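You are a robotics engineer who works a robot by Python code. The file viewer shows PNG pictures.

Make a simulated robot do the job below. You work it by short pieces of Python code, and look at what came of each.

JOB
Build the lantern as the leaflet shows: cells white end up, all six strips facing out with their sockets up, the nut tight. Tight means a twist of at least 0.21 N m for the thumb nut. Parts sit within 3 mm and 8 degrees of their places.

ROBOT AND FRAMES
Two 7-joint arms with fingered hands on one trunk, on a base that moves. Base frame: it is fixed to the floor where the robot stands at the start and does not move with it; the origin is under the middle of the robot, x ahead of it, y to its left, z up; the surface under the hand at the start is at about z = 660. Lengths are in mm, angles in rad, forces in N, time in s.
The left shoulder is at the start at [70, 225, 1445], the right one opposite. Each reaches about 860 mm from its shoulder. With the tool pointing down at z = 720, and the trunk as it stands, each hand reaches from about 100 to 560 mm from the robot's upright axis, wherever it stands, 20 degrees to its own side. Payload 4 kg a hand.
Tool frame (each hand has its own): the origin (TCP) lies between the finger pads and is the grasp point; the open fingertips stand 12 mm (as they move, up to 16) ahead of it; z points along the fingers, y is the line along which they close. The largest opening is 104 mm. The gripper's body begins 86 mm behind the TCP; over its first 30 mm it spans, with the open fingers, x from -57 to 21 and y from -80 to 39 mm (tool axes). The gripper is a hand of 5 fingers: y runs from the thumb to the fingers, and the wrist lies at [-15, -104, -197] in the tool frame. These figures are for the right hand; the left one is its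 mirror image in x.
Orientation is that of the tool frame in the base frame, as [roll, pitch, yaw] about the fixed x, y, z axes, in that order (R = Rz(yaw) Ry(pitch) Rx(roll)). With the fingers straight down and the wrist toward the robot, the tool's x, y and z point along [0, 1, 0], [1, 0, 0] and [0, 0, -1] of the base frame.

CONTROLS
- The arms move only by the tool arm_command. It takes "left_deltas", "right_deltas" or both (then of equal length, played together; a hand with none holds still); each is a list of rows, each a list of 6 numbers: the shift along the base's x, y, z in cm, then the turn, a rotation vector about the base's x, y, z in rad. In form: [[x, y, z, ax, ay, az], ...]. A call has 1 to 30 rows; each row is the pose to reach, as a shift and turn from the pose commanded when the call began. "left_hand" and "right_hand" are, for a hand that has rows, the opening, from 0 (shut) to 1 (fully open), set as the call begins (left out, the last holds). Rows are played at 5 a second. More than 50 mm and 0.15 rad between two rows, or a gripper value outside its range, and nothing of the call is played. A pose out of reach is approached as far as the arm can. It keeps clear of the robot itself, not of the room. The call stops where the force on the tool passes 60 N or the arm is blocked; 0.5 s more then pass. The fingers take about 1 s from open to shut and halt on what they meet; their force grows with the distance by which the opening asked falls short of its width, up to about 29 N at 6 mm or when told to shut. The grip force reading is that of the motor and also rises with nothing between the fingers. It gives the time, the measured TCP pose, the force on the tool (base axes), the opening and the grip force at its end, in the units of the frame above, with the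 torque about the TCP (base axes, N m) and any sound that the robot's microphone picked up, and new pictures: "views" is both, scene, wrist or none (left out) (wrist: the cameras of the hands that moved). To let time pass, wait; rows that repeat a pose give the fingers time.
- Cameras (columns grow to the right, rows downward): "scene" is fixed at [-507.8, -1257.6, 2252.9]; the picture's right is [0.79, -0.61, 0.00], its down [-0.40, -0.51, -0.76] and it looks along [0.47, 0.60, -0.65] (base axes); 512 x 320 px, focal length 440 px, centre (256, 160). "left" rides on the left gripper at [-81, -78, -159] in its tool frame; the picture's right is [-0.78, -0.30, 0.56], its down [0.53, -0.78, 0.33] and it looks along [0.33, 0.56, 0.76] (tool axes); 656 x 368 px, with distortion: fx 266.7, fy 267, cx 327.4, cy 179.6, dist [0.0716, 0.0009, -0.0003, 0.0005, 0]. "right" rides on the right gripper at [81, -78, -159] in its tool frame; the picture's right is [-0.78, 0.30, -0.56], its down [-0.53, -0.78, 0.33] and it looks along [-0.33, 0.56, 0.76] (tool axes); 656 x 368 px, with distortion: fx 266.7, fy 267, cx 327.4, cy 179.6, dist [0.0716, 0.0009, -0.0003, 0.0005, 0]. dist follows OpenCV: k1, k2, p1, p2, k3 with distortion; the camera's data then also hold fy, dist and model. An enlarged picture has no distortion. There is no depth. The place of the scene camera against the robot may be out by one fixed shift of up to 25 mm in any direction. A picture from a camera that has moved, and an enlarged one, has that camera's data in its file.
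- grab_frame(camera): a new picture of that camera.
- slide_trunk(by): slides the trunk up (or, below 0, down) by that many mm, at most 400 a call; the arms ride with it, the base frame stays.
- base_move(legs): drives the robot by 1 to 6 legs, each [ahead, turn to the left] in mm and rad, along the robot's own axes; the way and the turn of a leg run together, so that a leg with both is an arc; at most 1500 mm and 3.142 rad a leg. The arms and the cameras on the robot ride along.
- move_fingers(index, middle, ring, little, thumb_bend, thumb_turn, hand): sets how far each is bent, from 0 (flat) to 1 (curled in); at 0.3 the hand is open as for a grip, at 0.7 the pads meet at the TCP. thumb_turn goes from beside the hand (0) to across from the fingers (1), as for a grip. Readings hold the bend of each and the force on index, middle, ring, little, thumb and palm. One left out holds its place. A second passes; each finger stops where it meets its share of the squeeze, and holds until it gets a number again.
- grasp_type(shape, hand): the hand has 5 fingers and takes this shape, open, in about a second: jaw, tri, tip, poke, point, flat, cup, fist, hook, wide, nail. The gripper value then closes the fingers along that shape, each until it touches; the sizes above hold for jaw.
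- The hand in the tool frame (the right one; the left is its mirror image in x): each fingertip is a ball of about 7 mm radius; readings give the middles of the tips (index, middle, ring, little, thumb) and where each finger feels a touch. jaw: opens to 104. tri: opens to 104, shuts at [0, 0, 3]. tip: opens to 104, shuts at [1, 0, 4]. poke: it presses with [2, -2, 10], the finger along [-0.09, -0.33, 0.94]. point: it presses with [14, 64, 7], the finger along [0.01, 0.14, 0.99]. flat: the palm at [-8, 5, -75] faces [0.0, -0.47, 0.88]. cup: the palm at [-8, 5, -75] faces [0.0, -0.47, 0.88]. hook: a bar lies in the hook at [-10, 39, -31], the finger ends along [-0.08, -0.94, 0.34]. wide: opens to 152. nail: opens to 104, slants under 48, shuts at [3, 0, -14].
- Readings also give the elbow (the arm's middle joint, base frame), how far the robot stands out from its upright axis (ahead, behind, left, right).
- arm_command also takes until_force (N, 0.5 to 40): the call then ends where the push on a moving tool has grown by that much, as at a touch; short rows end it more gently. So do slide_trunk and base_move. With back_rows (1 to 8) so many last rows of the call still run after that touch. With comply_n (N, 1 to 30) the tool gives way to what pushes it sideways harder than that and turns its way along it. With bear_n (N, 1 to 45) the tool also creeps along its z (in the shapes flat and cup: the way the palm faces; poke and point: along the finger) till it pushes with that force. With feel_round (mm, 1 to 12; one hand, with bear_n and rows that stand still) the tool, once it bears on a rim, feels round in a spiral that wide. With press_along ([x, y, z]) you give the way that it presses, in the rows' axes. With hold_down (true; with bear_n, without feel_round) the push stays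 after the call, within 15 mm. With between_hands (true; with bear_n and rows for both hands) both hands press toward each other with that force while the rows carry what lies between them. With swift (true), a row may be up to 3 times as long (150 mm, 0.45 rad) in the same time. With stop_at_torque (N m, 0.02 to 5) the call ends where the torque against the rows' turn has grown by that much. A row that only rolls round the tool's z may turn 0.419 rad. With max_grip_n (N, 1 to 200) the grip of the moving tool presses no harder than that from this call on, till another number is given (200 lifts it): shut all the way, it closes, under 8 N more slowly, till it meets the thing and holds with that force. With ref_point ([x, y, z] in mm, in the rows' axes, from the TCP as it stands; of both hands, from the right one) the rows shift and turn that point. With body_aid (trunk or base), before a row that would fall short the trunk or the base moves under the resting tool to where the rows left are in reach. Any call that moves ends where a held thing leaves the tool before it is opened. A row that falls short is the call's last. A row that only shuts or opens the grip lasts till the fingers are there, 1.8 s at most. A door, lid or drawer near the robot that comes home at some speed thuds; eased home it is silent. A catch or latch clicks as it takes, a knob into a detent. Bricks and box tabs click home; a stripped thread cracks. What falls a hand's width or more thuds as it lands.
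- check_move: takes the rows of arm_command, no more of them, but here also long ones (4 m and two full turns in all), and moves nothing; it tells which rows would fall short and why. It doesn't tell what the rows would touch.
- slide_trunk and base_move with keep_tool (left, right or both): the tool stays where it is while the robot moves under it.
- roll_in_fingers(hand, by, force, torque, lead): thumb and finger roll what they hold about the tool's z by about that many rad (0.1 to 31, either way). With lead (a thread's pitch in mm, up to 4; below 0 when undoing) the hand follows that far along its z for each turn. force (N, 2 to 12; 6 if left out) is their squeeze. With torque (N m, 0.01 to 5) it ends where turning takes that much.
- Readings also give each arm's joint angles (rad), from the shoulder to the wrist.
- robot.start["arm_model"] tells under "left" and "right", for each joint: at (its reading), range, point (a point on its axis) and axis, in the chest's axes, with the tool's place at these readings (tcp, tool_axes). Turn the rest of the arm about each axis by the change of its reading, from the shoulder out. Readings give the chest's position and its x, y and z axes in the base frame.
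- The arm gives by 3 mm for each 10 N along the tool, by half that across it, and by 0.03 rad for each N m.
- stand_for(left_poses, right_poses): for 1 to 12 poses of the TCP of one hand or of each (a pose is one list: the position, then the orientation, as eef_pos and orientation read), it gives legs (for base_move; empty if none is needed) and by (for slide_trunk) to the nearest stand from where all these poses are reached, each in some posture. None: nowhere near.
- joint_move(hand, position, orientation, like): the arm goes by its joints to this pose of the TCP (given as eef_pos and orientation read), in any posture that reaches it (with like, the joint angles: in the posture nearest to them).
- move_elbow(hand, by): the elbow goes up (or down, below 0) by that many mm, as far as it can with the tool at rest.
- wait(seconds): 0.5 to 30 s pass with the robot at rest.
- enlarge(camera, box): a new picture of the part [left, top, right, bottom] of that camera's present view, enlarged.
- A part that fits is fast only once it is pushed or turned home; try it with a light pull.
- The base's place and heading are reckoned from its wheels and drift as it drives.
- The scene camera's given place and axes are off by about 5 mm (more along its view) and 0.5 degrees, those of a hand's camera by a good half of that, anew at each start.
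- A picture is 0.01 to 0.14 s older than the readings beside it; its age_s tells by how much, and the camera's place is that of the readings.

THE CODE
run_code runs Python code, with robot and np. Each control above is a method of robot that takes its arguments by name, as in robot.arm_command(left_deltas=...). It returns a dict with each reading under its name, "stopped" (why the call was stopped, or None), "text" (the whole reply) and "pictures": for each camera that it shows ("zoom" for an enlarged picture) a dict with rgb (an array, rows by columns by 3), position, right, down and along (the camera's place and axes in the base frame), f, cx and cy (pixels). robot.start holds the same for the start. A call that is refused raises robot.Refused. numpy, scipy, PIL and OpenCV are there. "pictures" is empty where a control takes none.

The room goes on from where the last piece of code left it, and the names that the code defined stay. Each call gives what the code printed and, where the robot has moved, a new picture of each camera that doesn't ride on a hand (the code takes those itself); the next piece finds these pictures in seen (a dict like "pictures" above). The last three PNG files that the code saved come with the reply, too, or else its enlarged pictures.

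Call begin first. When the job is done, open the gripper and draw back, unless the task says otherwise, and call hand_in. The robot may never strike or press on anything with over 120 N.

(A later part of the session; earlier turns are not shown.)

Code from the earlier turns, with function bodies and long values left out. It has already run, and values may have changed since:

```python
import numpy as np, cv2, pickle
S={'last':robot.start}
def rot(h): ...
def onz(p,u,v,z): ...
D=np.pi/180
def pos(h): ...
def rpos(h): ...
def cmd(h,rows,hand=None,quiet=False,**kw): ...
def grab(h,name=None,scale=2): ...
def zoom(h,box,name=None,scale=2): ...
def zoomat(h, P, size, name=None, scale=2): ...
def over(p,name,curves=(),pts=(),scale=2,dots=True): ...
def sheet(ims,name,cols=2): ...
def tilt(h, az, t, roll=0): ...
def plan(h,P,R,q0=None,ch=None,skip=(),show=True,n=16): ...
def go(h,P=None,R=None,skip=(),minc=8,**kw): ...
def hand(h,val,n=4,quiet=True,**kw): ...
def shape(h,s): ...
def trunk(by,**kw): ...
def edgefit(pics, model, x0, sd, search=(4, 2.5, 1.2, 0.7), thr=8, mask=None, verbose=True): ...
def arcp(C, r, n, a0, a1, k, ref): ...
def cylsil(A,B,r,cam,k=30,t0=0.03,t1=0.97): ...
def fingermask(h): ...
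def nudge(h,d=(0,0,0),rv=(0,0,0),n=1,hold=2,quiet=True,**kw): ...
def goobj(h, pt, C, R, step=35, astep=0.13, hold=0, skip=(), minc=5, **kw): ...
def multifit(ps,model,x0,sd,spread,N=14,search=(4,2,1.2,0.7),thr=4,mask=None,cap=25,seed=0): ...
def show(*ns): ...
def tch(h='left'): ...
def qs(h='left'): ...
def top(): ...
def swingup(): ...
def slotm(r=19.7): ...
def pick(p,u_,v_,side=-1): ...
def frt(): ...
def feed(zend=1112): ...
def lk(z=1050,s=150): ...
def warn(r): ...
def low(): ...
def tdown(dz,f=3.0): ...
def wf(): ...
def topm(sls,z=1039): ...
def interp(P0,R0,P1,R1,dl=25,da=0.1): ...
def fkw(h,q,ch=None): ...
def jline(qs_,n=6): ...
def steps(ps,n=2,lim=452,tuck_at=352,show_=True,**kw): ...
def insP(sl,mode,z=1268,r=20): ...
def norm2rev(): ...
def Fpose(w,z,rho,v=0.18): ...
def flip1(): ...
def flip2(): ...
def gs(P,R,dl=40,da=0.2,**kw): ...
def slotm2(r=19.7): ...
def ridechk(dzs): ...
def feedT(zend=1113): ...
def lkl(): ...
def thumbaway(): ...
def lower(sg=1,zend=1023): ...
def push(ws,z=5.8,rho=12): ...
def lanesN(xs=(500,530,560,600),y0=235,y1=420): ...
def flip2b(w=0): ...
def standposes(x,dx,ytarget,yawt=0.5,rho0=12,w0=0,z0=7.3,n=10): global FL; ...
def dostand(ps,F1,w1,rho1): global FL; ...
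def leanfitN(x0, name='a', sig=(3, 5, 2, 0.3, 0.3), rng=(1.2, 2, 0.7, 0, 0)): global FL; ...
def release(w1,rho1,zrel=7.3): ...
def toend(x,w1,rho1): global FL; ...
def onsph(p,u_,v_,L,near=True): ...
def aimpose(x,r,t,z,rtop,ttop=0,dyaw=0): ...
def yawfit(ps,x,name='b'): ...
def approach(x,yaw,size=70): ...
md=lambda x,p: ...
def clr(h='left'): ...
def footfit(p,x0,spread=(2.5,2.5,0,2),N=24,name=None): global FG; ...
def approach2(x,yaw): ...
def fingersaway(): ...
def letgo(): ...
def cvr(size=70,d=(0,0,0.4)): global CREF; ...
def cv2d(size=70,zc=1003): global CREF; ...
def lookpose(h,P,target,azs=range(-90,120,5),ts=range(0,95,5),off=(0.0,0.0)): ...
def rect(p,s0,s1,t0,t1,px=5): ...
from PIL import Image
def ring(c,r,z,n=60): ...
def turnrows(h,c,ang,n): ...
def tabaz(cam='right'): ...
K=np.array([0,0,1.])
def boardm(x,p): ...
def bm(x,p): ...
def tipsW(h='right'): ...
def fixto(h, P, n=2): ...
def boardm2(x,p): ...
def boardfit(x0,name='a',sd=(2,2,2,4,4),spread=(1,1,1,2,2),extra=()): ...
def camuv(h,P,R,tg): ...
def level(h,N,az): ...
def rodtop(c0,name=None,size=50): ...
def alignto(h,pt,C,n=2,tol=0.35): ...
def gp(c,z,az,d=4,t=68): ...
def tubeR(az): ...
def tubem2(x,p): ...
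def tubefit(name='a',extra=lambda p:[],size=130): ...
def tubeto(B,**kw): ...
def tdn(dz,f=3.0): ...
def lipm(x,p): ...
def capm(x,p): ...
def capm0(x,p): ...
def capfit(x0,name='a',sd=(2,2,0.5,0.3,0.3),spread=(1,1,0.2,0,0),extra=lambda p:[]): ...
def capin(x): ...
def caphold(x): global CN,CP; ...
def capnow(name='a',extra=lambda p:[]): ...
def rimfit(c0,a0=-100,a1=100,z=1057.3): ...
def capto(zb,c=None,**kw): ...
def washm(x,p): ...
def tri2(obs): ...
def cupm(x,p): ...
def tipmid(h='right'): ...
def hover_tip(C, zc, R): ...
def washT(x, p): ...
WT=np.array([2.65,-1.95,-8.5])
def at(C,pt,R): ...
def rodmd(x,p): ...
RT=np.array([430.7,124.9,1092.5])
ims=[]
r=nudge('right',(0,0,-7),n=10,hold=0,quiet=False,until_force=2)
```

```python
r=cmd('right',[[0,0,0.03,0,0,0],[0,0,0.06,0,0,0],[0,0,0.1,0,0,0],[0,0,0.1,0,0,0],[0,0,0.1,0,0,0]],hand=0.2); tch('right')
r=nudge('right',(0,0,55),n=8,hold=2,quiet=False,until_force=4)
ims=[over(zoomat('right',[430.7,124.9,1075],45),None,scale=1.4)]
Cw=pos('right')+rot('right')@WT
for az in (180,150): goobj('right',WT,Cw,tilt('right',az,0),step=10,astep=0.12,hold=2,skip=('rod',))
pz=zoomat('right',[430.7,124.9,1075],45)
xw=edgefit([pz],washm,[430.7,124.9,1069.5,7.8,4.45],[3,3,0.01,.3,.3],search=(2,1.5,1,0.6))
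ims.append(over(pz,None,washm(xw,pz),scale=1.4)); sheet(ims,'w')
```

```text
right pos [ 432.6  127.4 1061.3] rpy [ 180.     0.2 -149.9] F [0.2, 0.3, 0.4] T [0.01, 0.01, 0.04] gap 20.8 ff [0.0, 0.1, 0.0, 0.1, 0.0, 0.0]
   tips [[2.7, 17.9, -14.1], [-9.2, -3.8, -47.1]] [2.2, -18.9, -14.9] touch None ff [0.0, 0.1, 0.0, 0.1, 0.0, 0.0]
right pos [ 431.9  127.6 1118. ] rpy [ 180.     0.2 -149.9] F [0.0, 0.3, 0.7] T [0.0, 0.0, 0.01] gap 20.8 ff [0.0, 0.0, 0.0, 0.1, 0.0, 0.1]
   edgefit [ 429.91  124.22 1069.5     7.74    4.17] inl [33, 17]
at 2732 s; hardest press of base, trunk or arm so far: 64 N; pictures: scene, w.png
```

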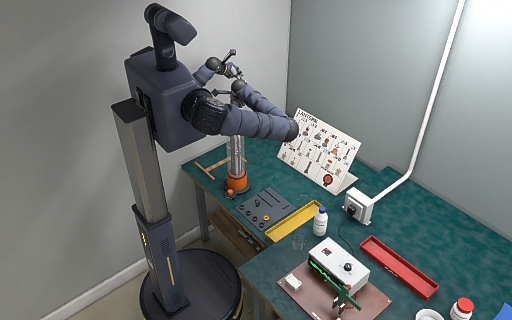

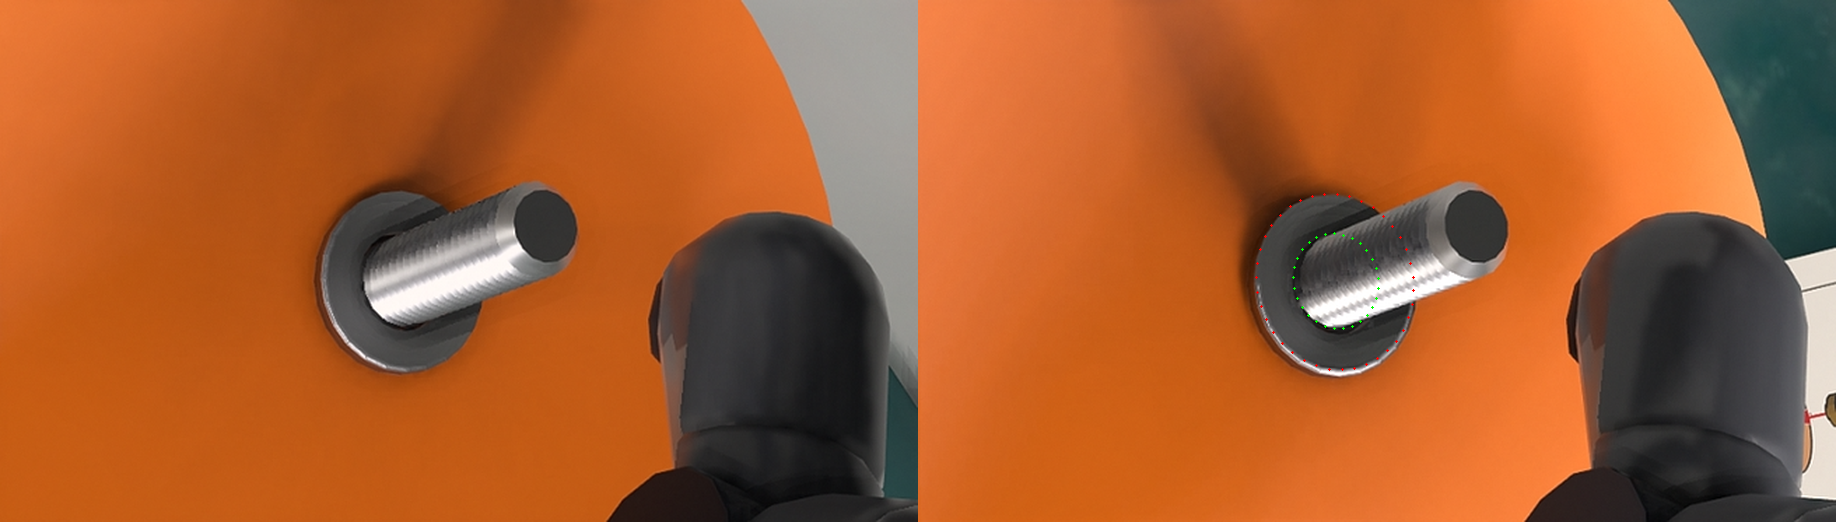

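```python
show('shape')
go('right',[420,-80,1118],tilt('right',150,0),skip=('rod',))
go('right',[410,-130,900],tilt('right',140,0))
r=shape('right','tip'); hand('right',0.42,n=5,max_grip_n=200); tch('right'); print(S['last']['right_fingertips'])
ridechk([-110]); trunk(-110)
go('right',[420,-130,735],tilt('right',150,0),hold=3)
pn2=zoomat('right',[403,-151,678],60); p=grab('right')
sheet([p['rgb'],pn2['rgb']],'w')
```

```text
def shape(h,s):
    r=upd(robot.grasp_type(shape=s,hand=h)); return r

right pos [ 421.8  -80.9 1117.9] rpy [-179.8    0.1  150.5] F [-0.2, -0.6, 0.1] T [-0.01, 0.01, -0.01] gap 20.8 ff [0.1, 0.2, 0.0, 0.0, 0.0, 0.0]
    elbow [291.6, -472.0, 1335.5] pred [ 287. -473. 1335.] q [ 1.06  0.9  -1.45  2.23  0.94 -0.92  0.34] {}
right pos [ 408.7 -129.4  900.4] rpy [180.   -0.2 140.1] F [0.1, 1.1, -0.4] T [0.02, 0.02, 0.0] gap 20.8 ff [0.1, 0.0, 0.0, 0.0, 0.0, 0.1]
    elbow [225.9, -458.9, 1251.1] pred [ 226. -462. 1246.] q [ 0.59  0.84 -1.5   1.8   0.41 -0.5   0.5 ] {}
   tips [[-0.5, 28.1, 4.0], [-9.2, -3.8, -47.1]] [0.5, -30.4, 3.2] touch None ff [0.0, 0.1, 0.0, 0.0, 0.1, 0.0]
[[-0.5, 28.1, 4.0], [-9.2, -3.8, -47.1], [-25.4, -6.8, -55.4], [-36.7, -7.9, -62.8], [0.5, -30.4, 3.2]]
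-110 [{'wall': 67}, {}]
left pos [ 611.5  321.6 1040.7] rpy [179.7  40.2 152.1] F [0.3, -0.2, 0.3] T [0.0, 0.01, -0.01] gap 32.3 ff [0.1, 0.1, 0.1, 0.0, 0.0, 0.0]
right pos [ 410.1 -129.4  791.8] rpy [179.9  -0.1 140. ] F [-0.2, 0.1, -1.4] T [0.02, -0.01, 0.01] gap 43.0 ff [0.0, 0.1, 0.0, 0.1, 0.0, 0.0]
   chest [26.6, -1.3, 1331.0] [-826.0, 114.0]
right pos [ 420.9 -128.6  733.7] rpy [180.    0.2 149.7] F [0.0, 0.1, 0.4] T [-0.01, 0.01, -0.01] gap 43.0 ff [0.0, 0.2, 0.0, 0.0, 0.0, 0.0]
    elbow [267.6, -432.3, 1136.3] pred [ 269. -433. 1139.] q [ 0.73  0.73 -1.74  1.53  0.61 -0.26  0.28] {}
at 2742 s; hardest press of base, trunk or arm so far: 64 N; pictures: scene, w.png
```

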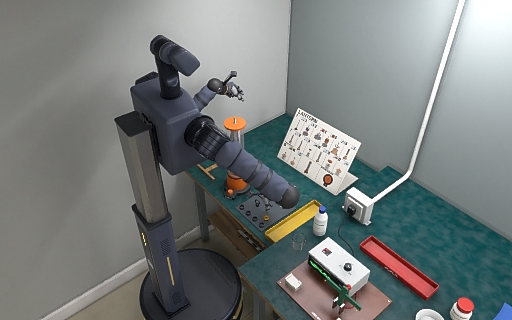

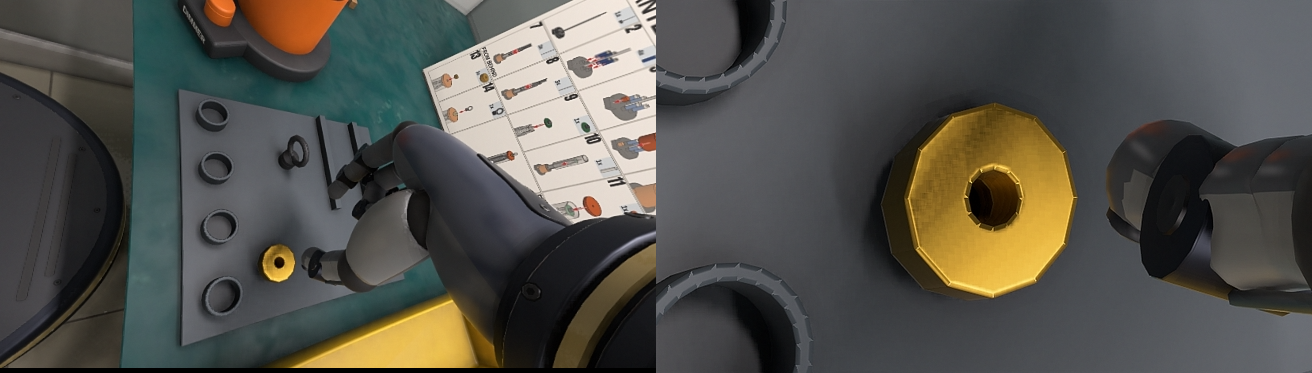

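```python
def poly(C,r,a0,n=None,k=12,m=4,e1=None):
    n=K if n is None else n/np.linalg.norm(n); e1=np.array([1.,0,0]) if e1 is None else e1; e1=e1-n*(e1@n); e1/=np.linalg.norm(e1); e2=np.cross(n,e1)
    V=[C+r*(np.cos((a0+360/k*i)*D)*e1+np.sin((a0+360/k*i)*D)*e2) for i in range(k+1)]
    return [np.array([V[i]+(V[i+1]-V[i])*t for t in np.linspace(0.15,0.85,m)]) for i in range(k)]
def nutm(x,p): return poly(x[:3],x[3],x[4])+[ring(x[:2],x[5],x[2],24)]
vs=[onz(pn2,u-656,v,681.3) for u,v in [(1076,197),(1066,153),(1035,117),(989,102),(944,113),(915,150),(909,196)]]
c=onz(pn2,994-656,197,681.3); print(c,[(round(np.linalg.norm(v-c),1),round(np.degrees(np.arctan2(*(v-c)[[1,0]]))%30,1)) for v in vs])
lf=zoom('right',[425,50,525,135])
go('right',[420,-130,735],tilt('right',100,0),hold=3)
pn1=zoomat('right',[403,-151,678],60)
a0=np.degrees(np.arctan2(*(vs[0]-c)[[1,0]]))%30
for ps in ([pn2],[pn1]): print(multifit(ps,nutm,[c[0],c[1],681.3,15,a0,4.8],[2,2,0.01,1,5,1],[.7,.7,0,.3,4,.2],N=6,search=(1.5,1,0.5)))
xn=multifit([pn1,pn2],nutm,[c[0],c[1],681.3,15,a0,4.8],[2,2,3,1,5,1],[.7,.7,1,.3,4,.2],N=6,search=(1.5,1,0.5))
sheet([over(pn2,None,nutm(xn,pn2),scale=1.3),over(pn1,None,nutm(xn,pn1),scale=1.3),Image.fromarray(lf['rgb']).rotate(-0,expand=True)],'w')
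```

```text
[ 403.54 -152.48  681.3 ] [(np.float64(14.7), np.float64(24.1)), (np.float64(14.7), np.float64(22.8)), (np.float64(14.7), np.float64(24.7)), (np.float64(15.0), np.float64(28.3)), (np.float64(15.7), np.float64(28.6)), (np.float64(15.2), np.float64(26.5)), (np.float64(14.2), np.float64(23.6))]
right pos [ 418.  -129.4  734.8] rpy [-179.7   -0.2  100.4] F [0.4, 0.5, 0.8] T [0.0, 0.01, 0.02] gap 43.0 ff [0.1, 0.0, 0.1, 0.0, 0.0, 0.1]
    elbow [131.8, -384.9, 1044.5] pred [ 131. -384. 1042.] q [ 0.09  0.56 -0.98  1.66 -0.16 -0.83  1.02] {}
   scores [1764, 1763, 1761, 1735, 1674, 1673]
   edgefit [ 403.2  -152.85  681.3    14.59   24.77    4.69] inl [4, 4, 4, 4, 1, 2, 4, 4, 4, 1, 4, 4, 22]
[ 403.2  -152.85  681.3    14.59   24.77    4.69]
   scores [1173, 1170, 1161, 1137, 1100, 1079]
   edgefit [ 403.5  -151.86  681.3    14.28   24.61    4.71] inl [4, 4, 4, 4, 4, 4, 4, 2, 0, 2, 0, 1, 17]
[ 403.5  -151.86  681.3    14.28   24.61    4.71]
   scores [2919, 2905, 2894, 2890, 2877, 2769]
   edgefit [ 404.1  -152.55  679.82   14.45   24.44    4.9 ] inl [4, 4, 4, 4, 4, 4, 4, 3, 1, 1, 0, 1, 17, 4, 4, 4, 4, 4, 4, 4, 4, 4, 4, 4, 4, 19]
at 2744 s; hardest press of base, trunk or arm so far: 64 N; pictures: scene, w.png
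```

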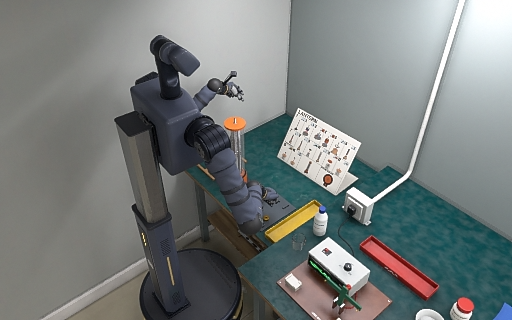

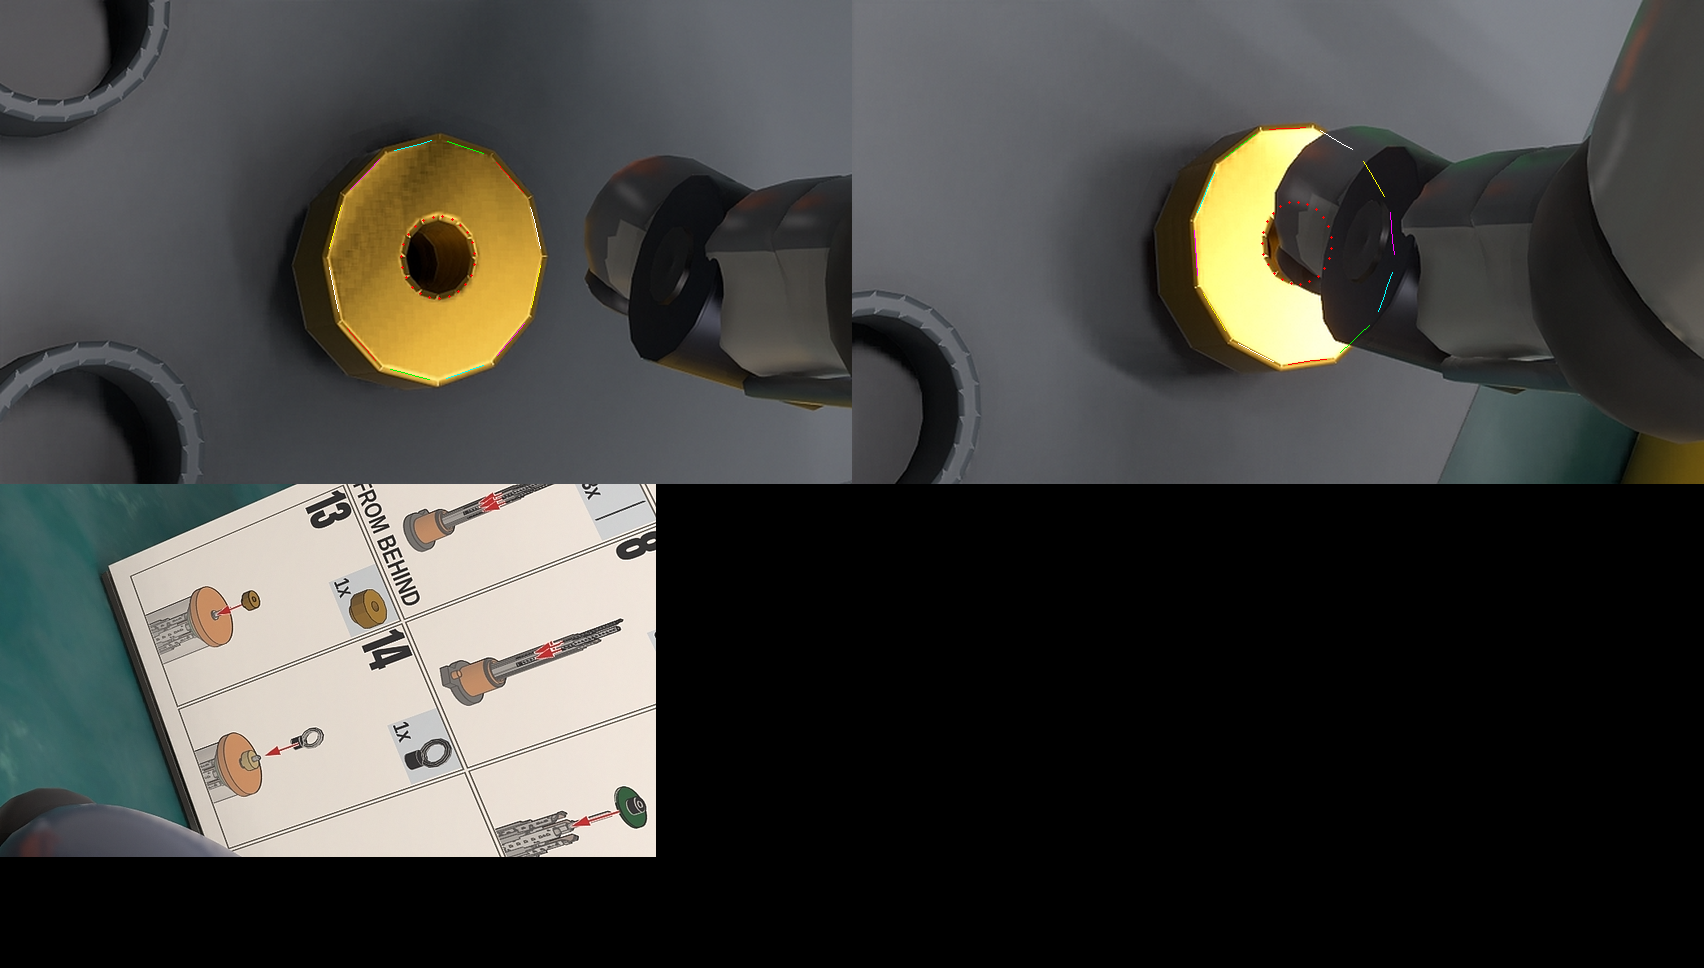

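```python
NUT=np.array([403.7,-152.5,680.8])
go('right',[410,-145,820],tilt('right',120,0))
ridechk([-80]); trunk(-80)
Rn=tilt('right',159.6,0)
plan('right',hover_tip(NUT,677,Rn),Rn,skip=('table',))
go('right',hover_tip(NUT,720,Rn),Rn,hold=1)
go('right',hover_tip(NUT,694,Rn),Rn,hold=3,skip=('table',))
pn=zoomat('right',NUT,70); m=fingermask('right')
x=multifit([pn],nutm,[NUT[0],NUT[1],680.8,14.5,24.6,4.7],[2,2,0.01,.3,5,.3],[.7,.7,0,0,2,0],N=6,search=(1.5,1,0.5),mask=m)
Tp=pos('right')+np.array(S['last']['right_fingertips'])[[0,4]]@rot('right').T
print('rel',(x[:3]-Tp.mean(0))@rot('right'))
sheet([grab('right')['rgb'],over(pn,None,nutm(x,pn),pts=list(Tp),scale=1)],'w')
```

```text
right pos [ 408.5 -143.6  819.5] rpy [179.9   0.4 119.9] F [0.5, -0.8, 0.9] T [-0.02, 0.01, -0.01] gap 43.0 ff [0.0, 0.0, 0.0, 0.1, 0.0, 0.1]
    elbow [159.2, -457.5, 1105.9] pred [ 163. -459. 1105.] q [ 0.25  0.83 -1.1   1.97  0.16 -0.8   0.73] {}
-80 [{'cap': 66, 'wall': 68}, {'table': 65}]
left pos [610.5 321.4 961. ] rpy [179.7  40.2 152.1] F [0.1, -0.4, -0.1] T [-0.03, 0.01, 0.02] gap 32.3 ff [0.1, 0.0, 0.0, 0.1, 0.0, 0.0]
right pos [ 408.8 -145.3  739.9] rpy [179.9   0.3 119.6] F [0.1, 1.1, 0.1] T [0.01, -0.01, 0.04] gap 43.0 ff [0.0, 0.0, 0.1, 0.1, 0.1, 0.1]
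   chest [26.1, -2.1, 1251.5] [-746.0, 194.0]
plan right [ 404.38 -151.68  680.35] q [ 0.87  0.81 -1.89  1.61  1.08 -0.21 -0.24] elb [ 276. -453. 1092.] err 0.000 marg 0.55 {'glass': 65}
right pos [ 404.7 -152.2  722.3] rpy [-179.9   -0.1  159.9] F [-0.5, -1.3, -0.4] T [-0.01, 0.0, 0.0] gap 43.0 ff [0.0, 0.1, 0.0, 0.0, 0.0, 0.0]
    elbow [249.1, -470.8, 1096.1] pred [ 254. -474. 1098.] q [ 0.8   0.9  -1.69  1.76  1.1  -0.37 -0.3 ] {}
right pos [ 404.2 -151.7  696.4] rpy [-179.9   -0.2  159.8] F [-0.9, -0.6, 0.2] T [0.03, -0.01, 0.0] gap 43.0 ff [0.0, 0.0, 0.1, 0.1, 0.0, 0.0]
    elbow [255.1, -465.3, 1085.3] pred [ 254. -465. 1085.] q [ 0.78  0.86 -1.72  1.67  1.13 -0.32 -0.36] {}
   scores [1547, 1497, 1477, 1473, 1471, 1365]
   edgefit [ 403.08 -151.32  680.8    14.56   24.67    4.6 ] inl [4, 4, 4, 4, 2, 1, 4, 4, 4, 4, 0, 4, 21]
rel [ 0.9   0.94 13.02]
at 2749 s; hardest press of base, trunk or arm so far: 64 N; pictures: scene, w.png
```

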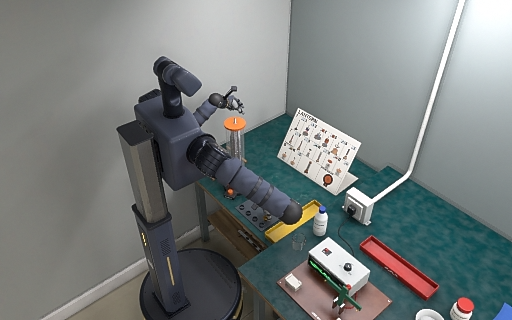

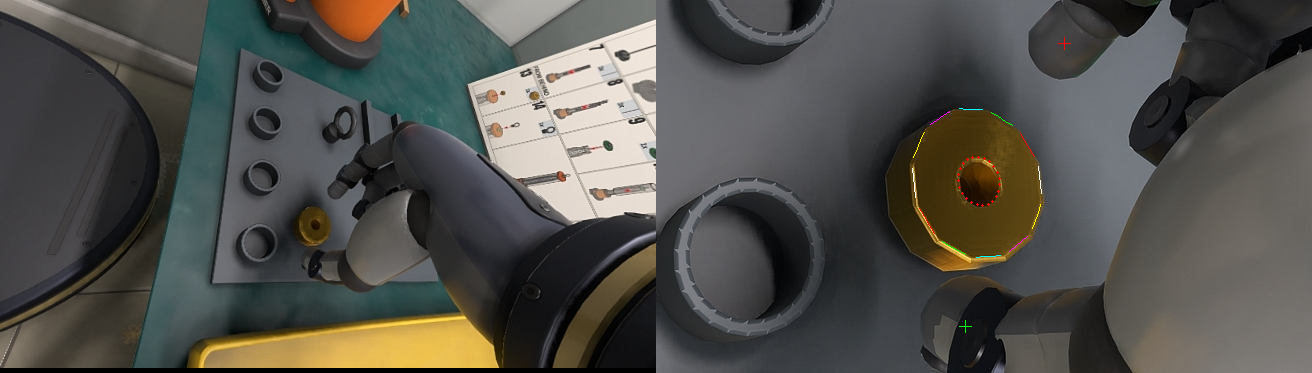

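```python
NUT=np.array([403.3,-151.7,680.8])
go('right',hover_tip(NUT,677,Rn),Rn,hold=2,skip=('table',),until_force=3)
pn=zoomat('right',NUT,70); m=fingermask('right')
x=multifit([pn],nutm,[NUT[0],NUT[1],680.8,14.5,24.6,4.7],[2,2,0.01,.3,5,.3],[.7,.7,0,0,2,0],N=6,search=(1.5,1,0.5),mask=m)
Tp=pos('right')+np.array(S['last']['right_fingertips'])[[0,4]]@rot('right').T
rel=(x[:3]-Tp.mean(0))@rot('right'); print('rel',rel)
if np.abs(rel[:2]).max()>0.6: nudge('right',rot('right')@np.r_[rel[:2],0],n=1,hold=2)
r=hand('right',0,n=12,quiet=False,max_grip_n=8); tch('right')
pn3=zoomat('right',NUT,70)
sheet([over(pn,None,nutm(x,pn),pts=list(Tp),scale=1),pn3['rgb']],'w')
```

```text
right pos [ 404.9 -149.7  681. ] rpy [179.9   0.3 159.4] F [0.4, 0.2, 0.0] T [0.03, -0.03, 0.02] gap 43.0 ff [0.1, 0.0, 0.1, 0.1, 0.0, 0.0]
    elbow [258.2, -456.3, 1072.8] pred [ 259. -457. 1078.] q [ 0.76  0.83 -1.72  1.62  1.13 -0.28 -0.37] {}
   scores [1497, 1439, 1418, 1418, 1409, 1396]
   edgefit [ 403.21 -152.59  680.8    14.65   24.57    4.66] inl [4, 4, 4, 4, 0, 4, 4, 4, 4, 0, 2, 4, 19]
rel [-0.16 -1.11 -3.7 ]
right pos [ 403.2 -150.7  680.7] rpy [179.9   0.3 159.4] F [0.2, 0.8, -1.3] T [-0.02, 0.02, 0.01] gap 25.0 ff [7.1, 0.0, 0.0, 0.1, 7.1, 0.1]
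   tips [[0.0, 19.3, 3.9], [-8.2, -2.6, -59.1]] [0.8, -18.5, 3.1] touch [[0.1, 14.5, 4.4], None, None, None, [-1.1, -14.2, 3.3]] ff [7.1, 0.0, 0.0, 0.1, 7.1, 0.1]
at 2755 s; hardest press of base, trunk or arm so far: 64 N; pictures: scene, w.png
```

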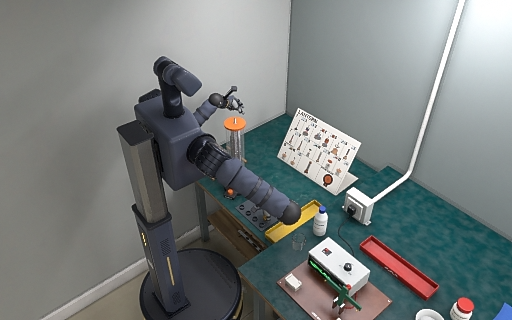

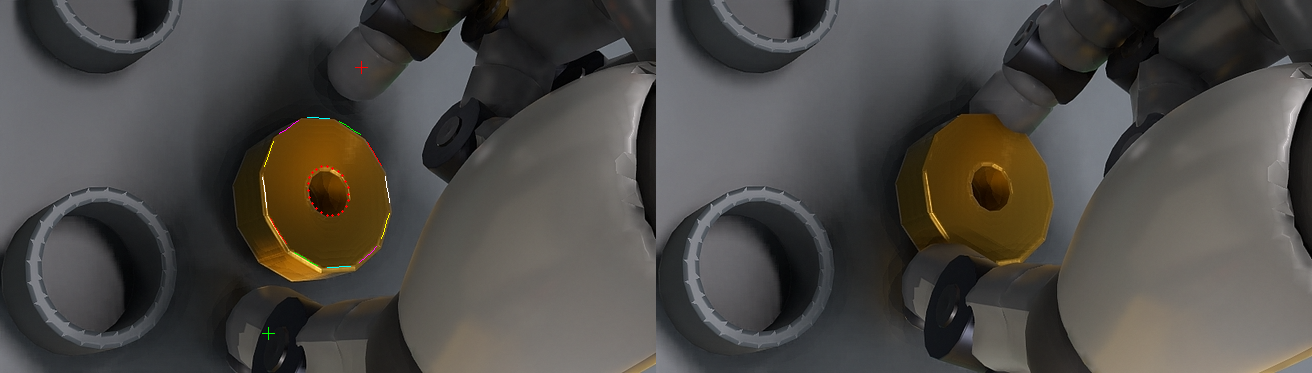

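```python
r=nudge('right',(0,0,40),n=5,hold=2,quiet=False); tch('right')
def nutT(x,p): # top face centre in tool frame, tilt, roll angle
    R=p['R']; C=p['tcp']+R@x[:3]; n=R@np.array([x[3],x[4],-1.]); n/=np.linalg.norm(n)
    e1=R[:,0]; top_=poly(C,14.6,x[5],n,e1=e1); low=poly(C-n*x[6],15.0,x[5],n,e1=e1)
    v=p['position']-C; v-=n*(v@n); v/=np.linalg.norm(v)
    sc=[((s.mean(0)-(C-n*x[6]))@v) for s in low]; idx=np.argsort(sc)[-4:]
    return top_+[arcp(C,4.66,n,0,345,24,p['position'])]+[low[i] for i in sorted(idx)]
def nutfit(x0,sd=(1.5,1.5,0.5,0.1,0.1,5,0.6),N=8):
    p=zoomat('right',pos('right')+rot('right')@np.array(x0[:3]),55); m=fingermask('right')
    def md(x,p):
        R=p['R']; C=p['tcp']+R@x[:3]; n=R@np.array([x[3],x[4],-1.]); n/=np.linalg.norm(n)
        low=poly(C-n*x[6],15.0,x[5],n,e1=R[:,0])
        return poly(C,14.6,x[5],n,e1=R[:,0])+[arcp(C,4.66,n,0,345,24,p['position'])]+[low[i] for i in LOWI]
    global LOWI
    R=p['R']; C=p['tcp']+R@np.array(x0[:3]); low=poly(C,15,x0[5],-R[:,2],e1=R[:,0]); v=p['position']-C
    LOWI=sorted(np.argsort([(s.mean(0)-C)@v for s in low])[-4:])
    x=multifit([p],md,x0,sd,[.6,.6,0.1,.04,.04,3,.3],N=N,search=(1.5,1,0.5),mask=m)
    ims.append(over(p,None,md(x,p),scale=1.4)); return x
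ims=[]; xn=nutfit([0.3,0,-0.2,0,0,15,10.5]); sheet(ims,'w',cols=1)
```

```text
right pos [ 404.5 -152.8  720.7] rpy [179.9   0.3 159.4] F [0.2, 0.3, -0.5] T [0.01, 0.03, 0.01] gap 25.0 ff [7.1, 0.0, 0.0, 0.0, 7.1, 0.0]
   tips [[0.0, 19.3, 3.9], [-8.2, -2.6, -59.1]] [0.8, -18.5, 3.1] touch [[-0.6, 14.2, 3.9], None, None, None, [-0.2, -14.1, 3.9]] ff [7.1, 0.0, 0.0, 0.0, 7.1, 0.0]
   scores [1333, 1328, 1327, 1327, 1326, 1326]
   edgefit [-0.1   0.32 -1.29  0.04  0.04 16.6  10.18] inl [1, 2, 0, 0, 0, 4, 4, 4, 1, 4, 4, 4, 22, 4, 1, 0, 4]
at 2756 s; hardest press of base, trunk or arm so far: 64 N; pictures: scene, w.png
```

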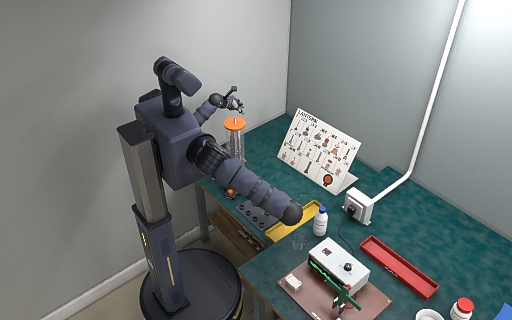

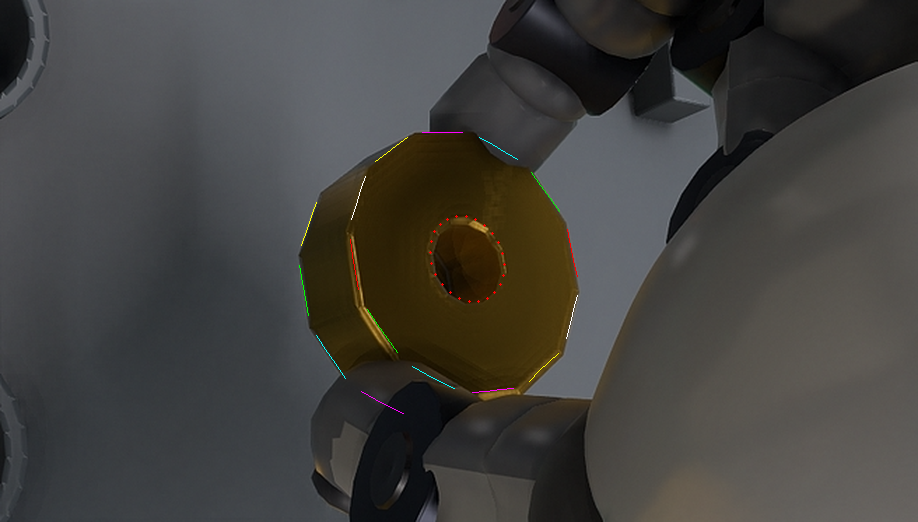

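```python
def nutmd(x,p):
    R=p['R']; C=p['tcp']+R@x[:3]; n=R@np.array([x[3],x[4],-1.]); n/=np.linalg.norm(n)
    low=poly(C-n*x[6],15.0,x[5],n,e1=R[:,0])
    return poly(C,14.6,x[5],n,e1=R[:,0])+[arcp(C,4.66,n,0,345,24,p['position'])]+[low[i] for i in LOWI]
m=fingermask('right')
for p in (pn,pn3):
    print(multifit([p],nutmd,[0.0,0,-0.5,0,0,15,10.3],(1.5,1.5,0.5,0.1,0.1,5,0.6),[.6,.6,0.1,.04,.04,3,.3],N=8,search=(1.5,1,0.5),mask=m if p is pn3 else None))
pn4=zoomat('right',pos('right')+rot('right')@(rot('right').T@(NUT-pn3['tcp'])),70)
a=Image.fromarray(pn3['rgb']).crop((200,70,440,300)).resize((720,690),Image.LANCZOS); b=Image.fromarray(pn4['rgb']).crop((200,70,440,300)).resize((720,690),Image.LANCZOS)
print(pn3['cx'],pn3['cy'],pn4['cx'],pn4['cy'],pn3['f'],pn4['f'])
sheet([a,b],'w')
```

```text
scores [2030, 2007, 835, 820, 691, 650]
   edgefit [ 0.88 -2.73 -1.54  0.03  0.03 14.09 10.63] inl [1, 4, 4, 4, 0, 4, 4, 4, 4, 4, 4, 4, 20, 4, 4, 4, 4]
[ 0.88 -2.73 -1.54  0.03  0.03 14.09 10.63]
   scores [1576, 1576, 1572, 1571, 1569, 1561]
   edgefit [-0.19  0.47 -0.96  0.03  0.04 15.93 10.34] inl [3, 4, 2, 4, 0, 0, 2, 4, 1, 4, 4, 4, 21, 4, 4, 0, 4]
[-0.19  0.47 -0.96  0.03  0.04 15.93 10.34]
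325.7 29.1 325.7 29.1 1048.6 1048.6
at 2756 s; hardest press of base, trunk or arm so far: 64 N; pictures: w.png
```

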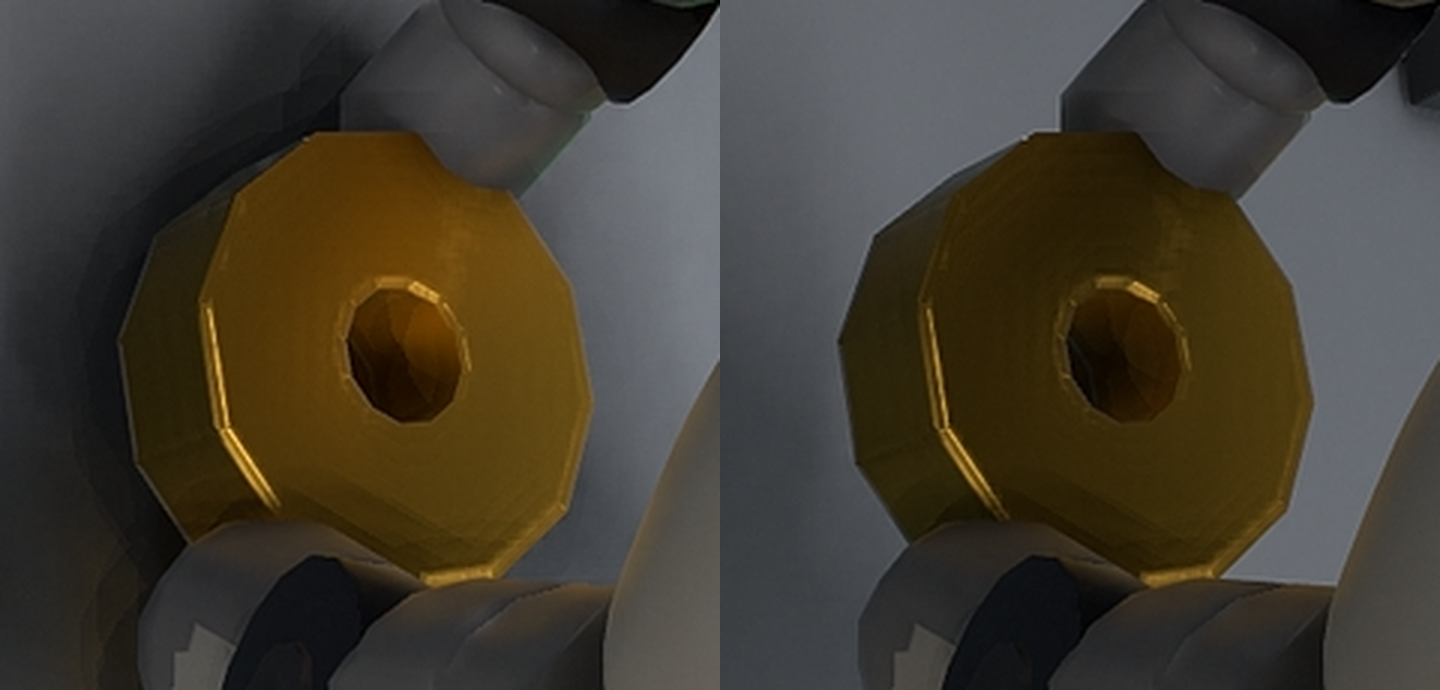

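```python
NT=np.array([-0.3,0.5,-0.5])
go('right',[405,-140,790],tilt('right',140,0),step=20,astep=0.08)
ridechk([190]); top(); tch('right')
go('right',[420,-100,1080],tilt('right',145,0),step=20,astep=0.08)
go('right',[420,-40,1135],tilt('right',150,0),step=20,astep=0.08); tch('right')
Rr=tilt('right',150,0)
go('right',at([430.7,124.9,1135],NT,Rr),Rr,step=18,skip=('rod',),hold=3); tch('right')
ims=[]; xn=nutfit([0,0.4,-0.9,0.03,0.04,16,10.3])
VS=[zoomat('right',[430,125,1085],50)]
ims.append(over(VS[0],None,rodmd([430.7,124.9,1092.5],VS[0]),scale=1.4)); sheet(ims,'w')
```

```text
right pos [ 404.7 -139.4  790.5] rpy [179.9  -0.2 139.7] F [-0.7, -0.2, -0.7] T [0.0, -0.03, -0.01] gap 25.0 ff [7.1, 0.1, 0.0, 0.1, 7.2, 0.0]
    elbow [207.6, -491.0, 1084.2] pred [ 208. -489. 1083.] q [ 0.55  0.97 -1.32  2.06  0.56 -0.68  0.38] {}
190 [{'wall': 68}, {}]
left pos [ 611.8  320.1 1149.9] rpy [179.9  40.2 152.1] F [-0.8, 1.1, 0.5] T [0.03, 0.0, 0.0] gap 32.3 ff [0.0, 0.1, 0.0, 0.0, 0.0, 0.1]
right pos [ 404.8 -139.9  981. ] rpy [179.9  -0.2 139.8] F [0.4, -0.6, -0.4] T [0.02, 0.01, 0.01] gap 25.0 ff [7.1, 0.0, 0.0, 0.0, 7.1, 0.0]
   chest [26.6, -1.4, 1441.1] [-937.0, 3.0]
   tips [[0.0, 19.3, 3.9], [-8.2, -2.6, -59.1]] [0.8, -18.5, 3.1] touch [[0.0, 14.0, 4.5], None, None, None, [-1.0, -13.1, 3.0]] ff [7.1, 0.0, 0.0, 0.0, 7.1, 0.0]
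right pos [ 420.3  -99.9 1079.5] rpy [-179.7    0.   144.9] F [0.4, -0.1, 0.2] T [-0.03, 0.03, 0.0] gap 25.0 ff [7.0, 0.1, 0.0, 0.0, 7.1, 0.1]
    elbow [250.3, -480.5, 1293.5] pred [ 252. -480. 1297.] q [ 0.79  0.93 -1.29  2.21  0.8  -0.93  0.33] {}
right pos [ 420.   -41.2 1134.2] rpy [-179.9    0.1  150.2] F [0.4, -0.1, -1.5] T [0.0, -0.02, -0.01] gap 25.0 ff [7.0, 0.0, 0.1, 0.0, 7.0, 0.1]
    elbow [307.2, -439.0, 1299.3] pred [ 304. -436. 1297.] q [ 0.93  0.75 -1.28  2.23  0.89 -1.1   0.36] {}
   tips [[0.0, 19.3, 3.9], [-8.2, -2.6, -59.1]] [0.8, -18.5, 3.1] touch [[-0.6, 14.2, 4.0], None, None, None, [-1.2, -14.3, 3.1]] ff [7.0, 0.0, 0.1, 0.0, 7.0, 0.1]
right pos [ 428.2  124.1 1133.2] rpy [179.6   0.1 150.2] F [0.2, 0.6, -0.5] T [0.02, 0.0, 0.01] gap 25.0 ff [7.1, 0.1, 0.0, 0.0, 7.0, 0.0]
    elbow [371.3, -275.6, 1264.9] pred [ 371. -278. 1265.] q [ 0.99  0.21 -1.36  1.91  0.72 -1.25  0.54] {}
   tips [[0.0, 19.3, 3.9], [-8.2, -2.6, -59.1]] [0.8, -18.5, 3.1] touch [[-0.8, 13.9, 4.1], None, None, None, [-1.5, -13.9, 3.1]] ff [7.1, 0.1, 0.0, 0.0, 7.0, 0.0]
   scores [1283, 1279, 1278, 1277, 1277, 1277]
   edgefit [-0.01  0.3  -1.14  0.05  0.03 16.42 10.04] inl [4, 1, 0, 0, 0, 4, 4, 4, 2, 4, 4, 4, 22, 4, 1, 0, 4]
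at 2766 s; hardest press of base, trunk or arm so far: 64 N; pictures: scene, w.png
```

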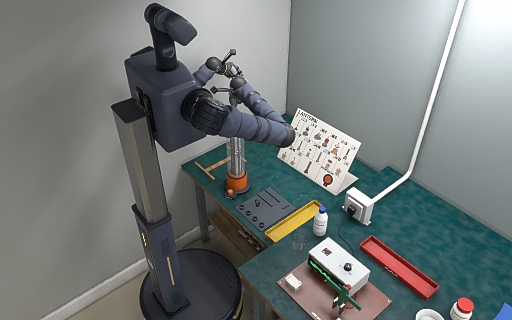

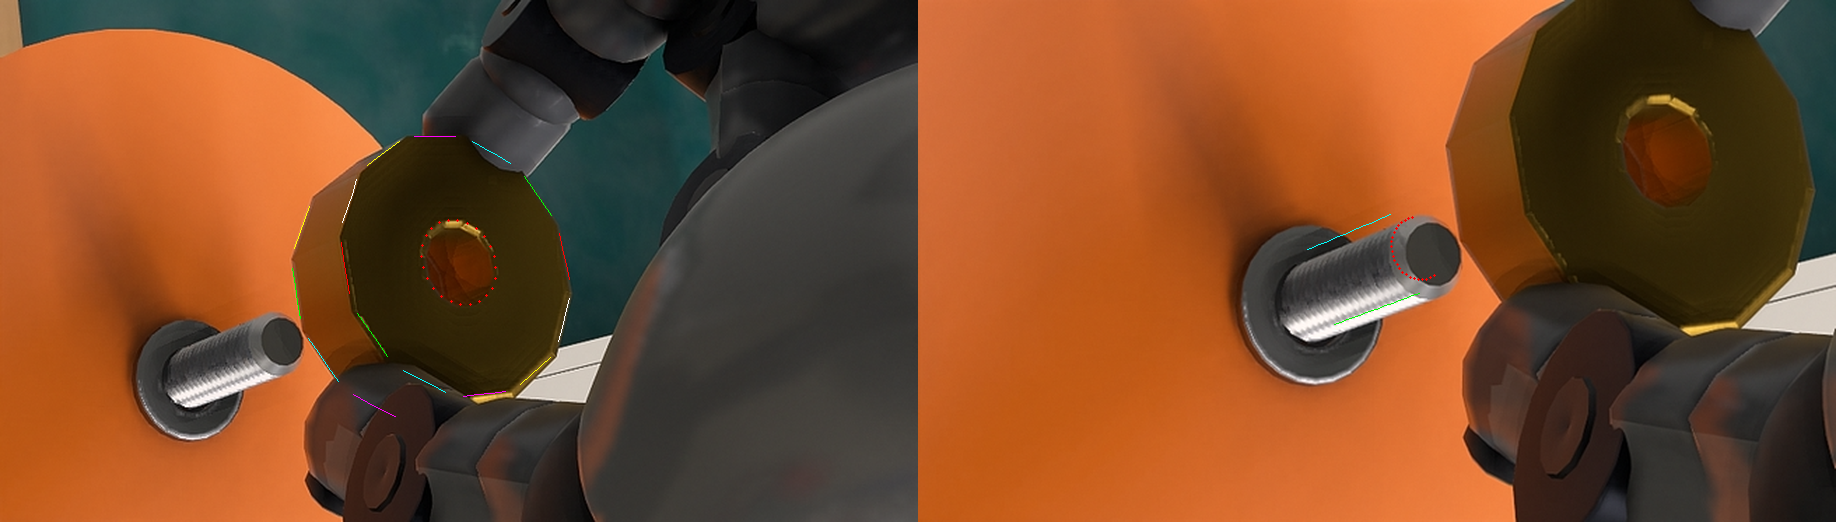

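```python
def rwmd(x,p,ztop=1080): # washer top outer edge + rod silhouettes
    return [arcp(np.r_[x[:2],x[2]],7.75,K,-130,130,30,p['position'])]+cylsil(np.r_[x[:2],x[2]+2],np.r_[x[:2],ztop],3.95,p['position'],k=12)
Cn=np.array([430.7,124.9,1115.5])
goobj('right',NT,Cn,tilt('right',150,0),step=8,hold=3,skip=('rod',))
VS=[zoomat('right',[430,125,1080],50)]
for az in (180,215): goobj('right',NT,Cn,tilt('right',az,0),step=10,astep=0.1,hold=3,skip=('rod',))
VS.append(zoomat('right',[430,125,1080],50)); tch('right'); qs('right')
for p in VS:
    x=multifit([p],rwmd,[430,125,1069],(2,2,0.01),(0.8,0.8,0),N=8,search=(1.0,0.5,0.3),thr=8); print('nut',p['tcp']+p['R']@NT, p['rtcp']-p['tcp'])
x=multifit(VS,rwmd,[430.5,125,1069],(2,2,2),(0.8,0.8,.7),N=10,search=(1.0,0.5,0.3),thr=8)
sheet([over(p,None,rwmd(x,p),scale=1.4) for p in VS],'w')
```

```text
tips [[0.0, 19.3, 3.9], [-8.1, -1.5, -57.7]] [-0.9, -19.2, 2.0] touch [[0.8, 12.8, 4.3], None, None, None, [-0.6, -14.1, 2.4]] ff [7.4, 0.0, 0.0, 0.0, 7.4, 0.0]
     [395.1, -244.7, 1301.6] [1.112, 0.105, -1.372, 1.44, 1.623, -1.257, -0.981] out 397.0
   scores [1339, 1337, 1337, 1334, 1333, 1329]
   edgefit [ 430.63  124.36 1069.  ] inl [30, 12, 12]
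nut [ 430.63  124.97 1115.5 ] [-0.22  0.21  0.  ]
   scores [1239, 1239, 1239, 1238, 1238, 1238]
   edgefit [ 430.44  123.93 1069.  ] inl [25, 12, 12]
nut [ 430.67  124.91 1115.7 ] [-0.12  0.07  1.  ]
   scores [2483, 2464, 2452, 2444, 2441, 1714]
   edgefit [ 430.5   124.31 1068.93] inl [29, 12, 12, 17, 12, 12]
at 2771 s; hardest press of base, trunk or arm so far: 64 N; pictures: scene, w.png
```

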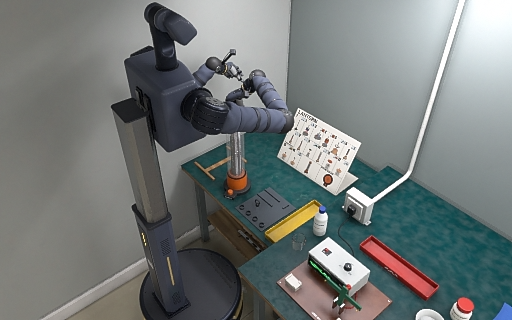

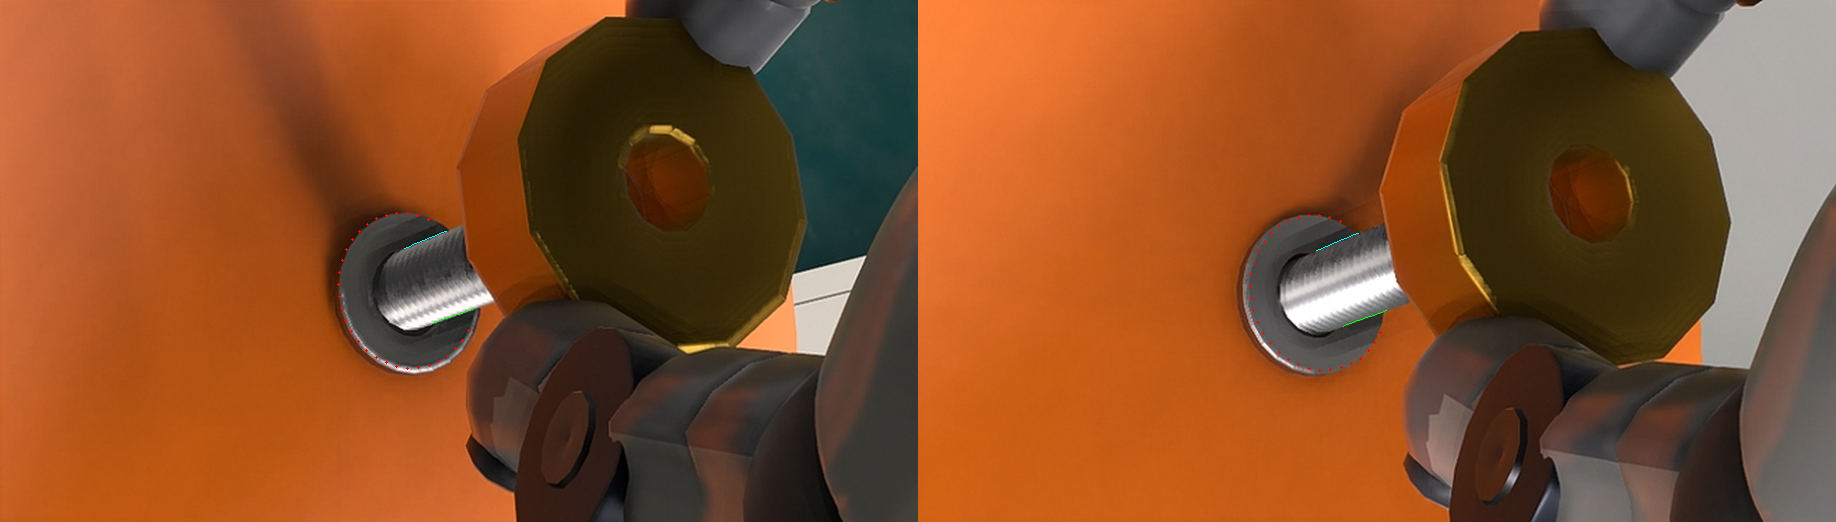

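```python
ims=[]; xn=nutfit([0,0.3,-1.1,0.04,0.03,16,10.2],sd=(1.5,1.5,0.1,0.1,0.1,5,0.2),N=12); sheet(ims,'w',cols=1); tch('right')
```

```text
scores [1194, 1189, 1188, 1188, 1187, 1186]
   edgefit [-0.14  0.5  -1.18  0.04  0.04 18.97 10.1 ] inl [4, 2, 0, 0, 0, 4, 4, 4, 3, 4, 4, 4, 12, 4, 2, 0, 4]
   tips [[0.0, 19.3, 3.9], [-8.1, -1.5, -57.7]] [-0.9, -19.2, 2.0] touch [[0.8, 12.8, 4.3], None, None, None, [-0.6, -14.1, 2.4]] ff [7.4, 0.0, 0.0, 0.0, 7.4, 0.0]
at 2771 s; hardest press of base, trunk or arm so far: 64 N; pictures: w.png
```

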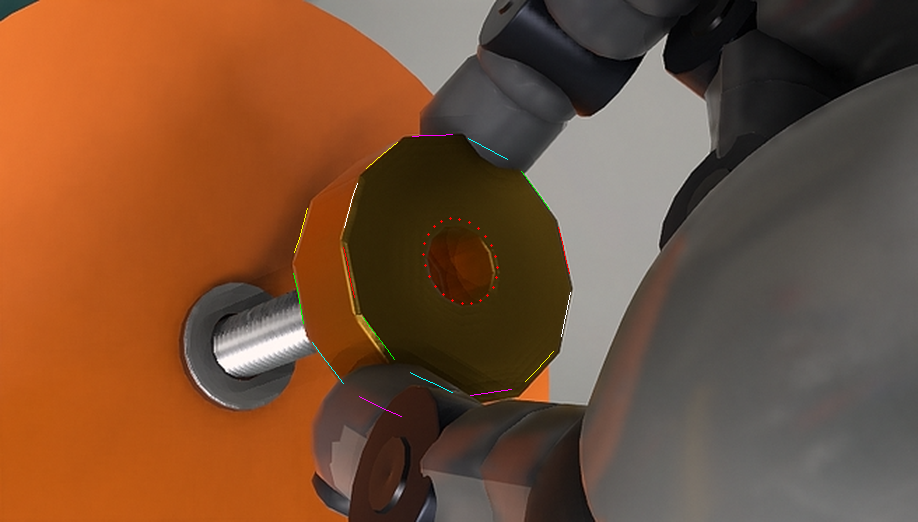

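```python
RT=np.array([430.45,124.2,1092.5])
def ntop(): return pos('right')+rot('right')@NT
nudge('right',np.r_[RT[:2],1110.5]-ntop(),n=3,hold=2)
p=zoomat('right',[430,125,1080],50); x=multifit([p],rwmd,[430.4,124.2,1069],(2,2,0.01),(0.8,0.8,0),N=6,search=(1.0,0.5,0.3),thr=8); print(ntop())
r=nudge('right',(0,0,-8),n=16,hold=0,quiet=False,until_force=2); print(ntop(),rpos('right')); tch('right')
ims=[]; xn=nutfit([0,0.3,-1.1,0.04,0.03,18,10.2],sd=(1.5,1.5,0.1,0.1,0.1,5,0.2),N=8); sheet(ims,'w',cols=1)
```

```text
scores [1197, 1196, 1195, 1194, 1188, 529]
   edgefit [ 430.82  123.1  1069.  ] inl [25, 12, 12]
[ 430.38  124.38 1110.69]
right pos [ 430.9  124.3 1102.1] rpy [-179.9    0.  -145. ] F [0.8, 1.6, -0.7] T [-0.02, -0.04, -0.02] gap 24.3 ff [7.4, 0.1, 0.0, 0.0, 7.3, 0.0]
[ 430.44  124.45 1102.67] [ 430.9  124.3 1102.1]
   tips [[0.0, 19.3, 3.9], [-8.1, -1.5, -57.7]] [-0.1, -19.1, 3.0] touch [[1.8, 13.3, 4.5], None, None, None, [-0.1, -14.0, 3.1]] ff [7.4, 0.1, 0.0, 0.0, 7.3, 0.0]
   scores [1278, 1278, 1278, 1276, 1274, 1271]
   edgefit [ 0.53  0.25 -1.14  0.05  0.03 16.46 10.29] inl [4, 3, 0, 0, 0, 4, 4, 4, 3, 4, 4, 4, 10, 4, 2, 0, 4]
at 2776 s; hardest press of base, trunk or arm so far: 64 N; pictures: scene, w.png
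```

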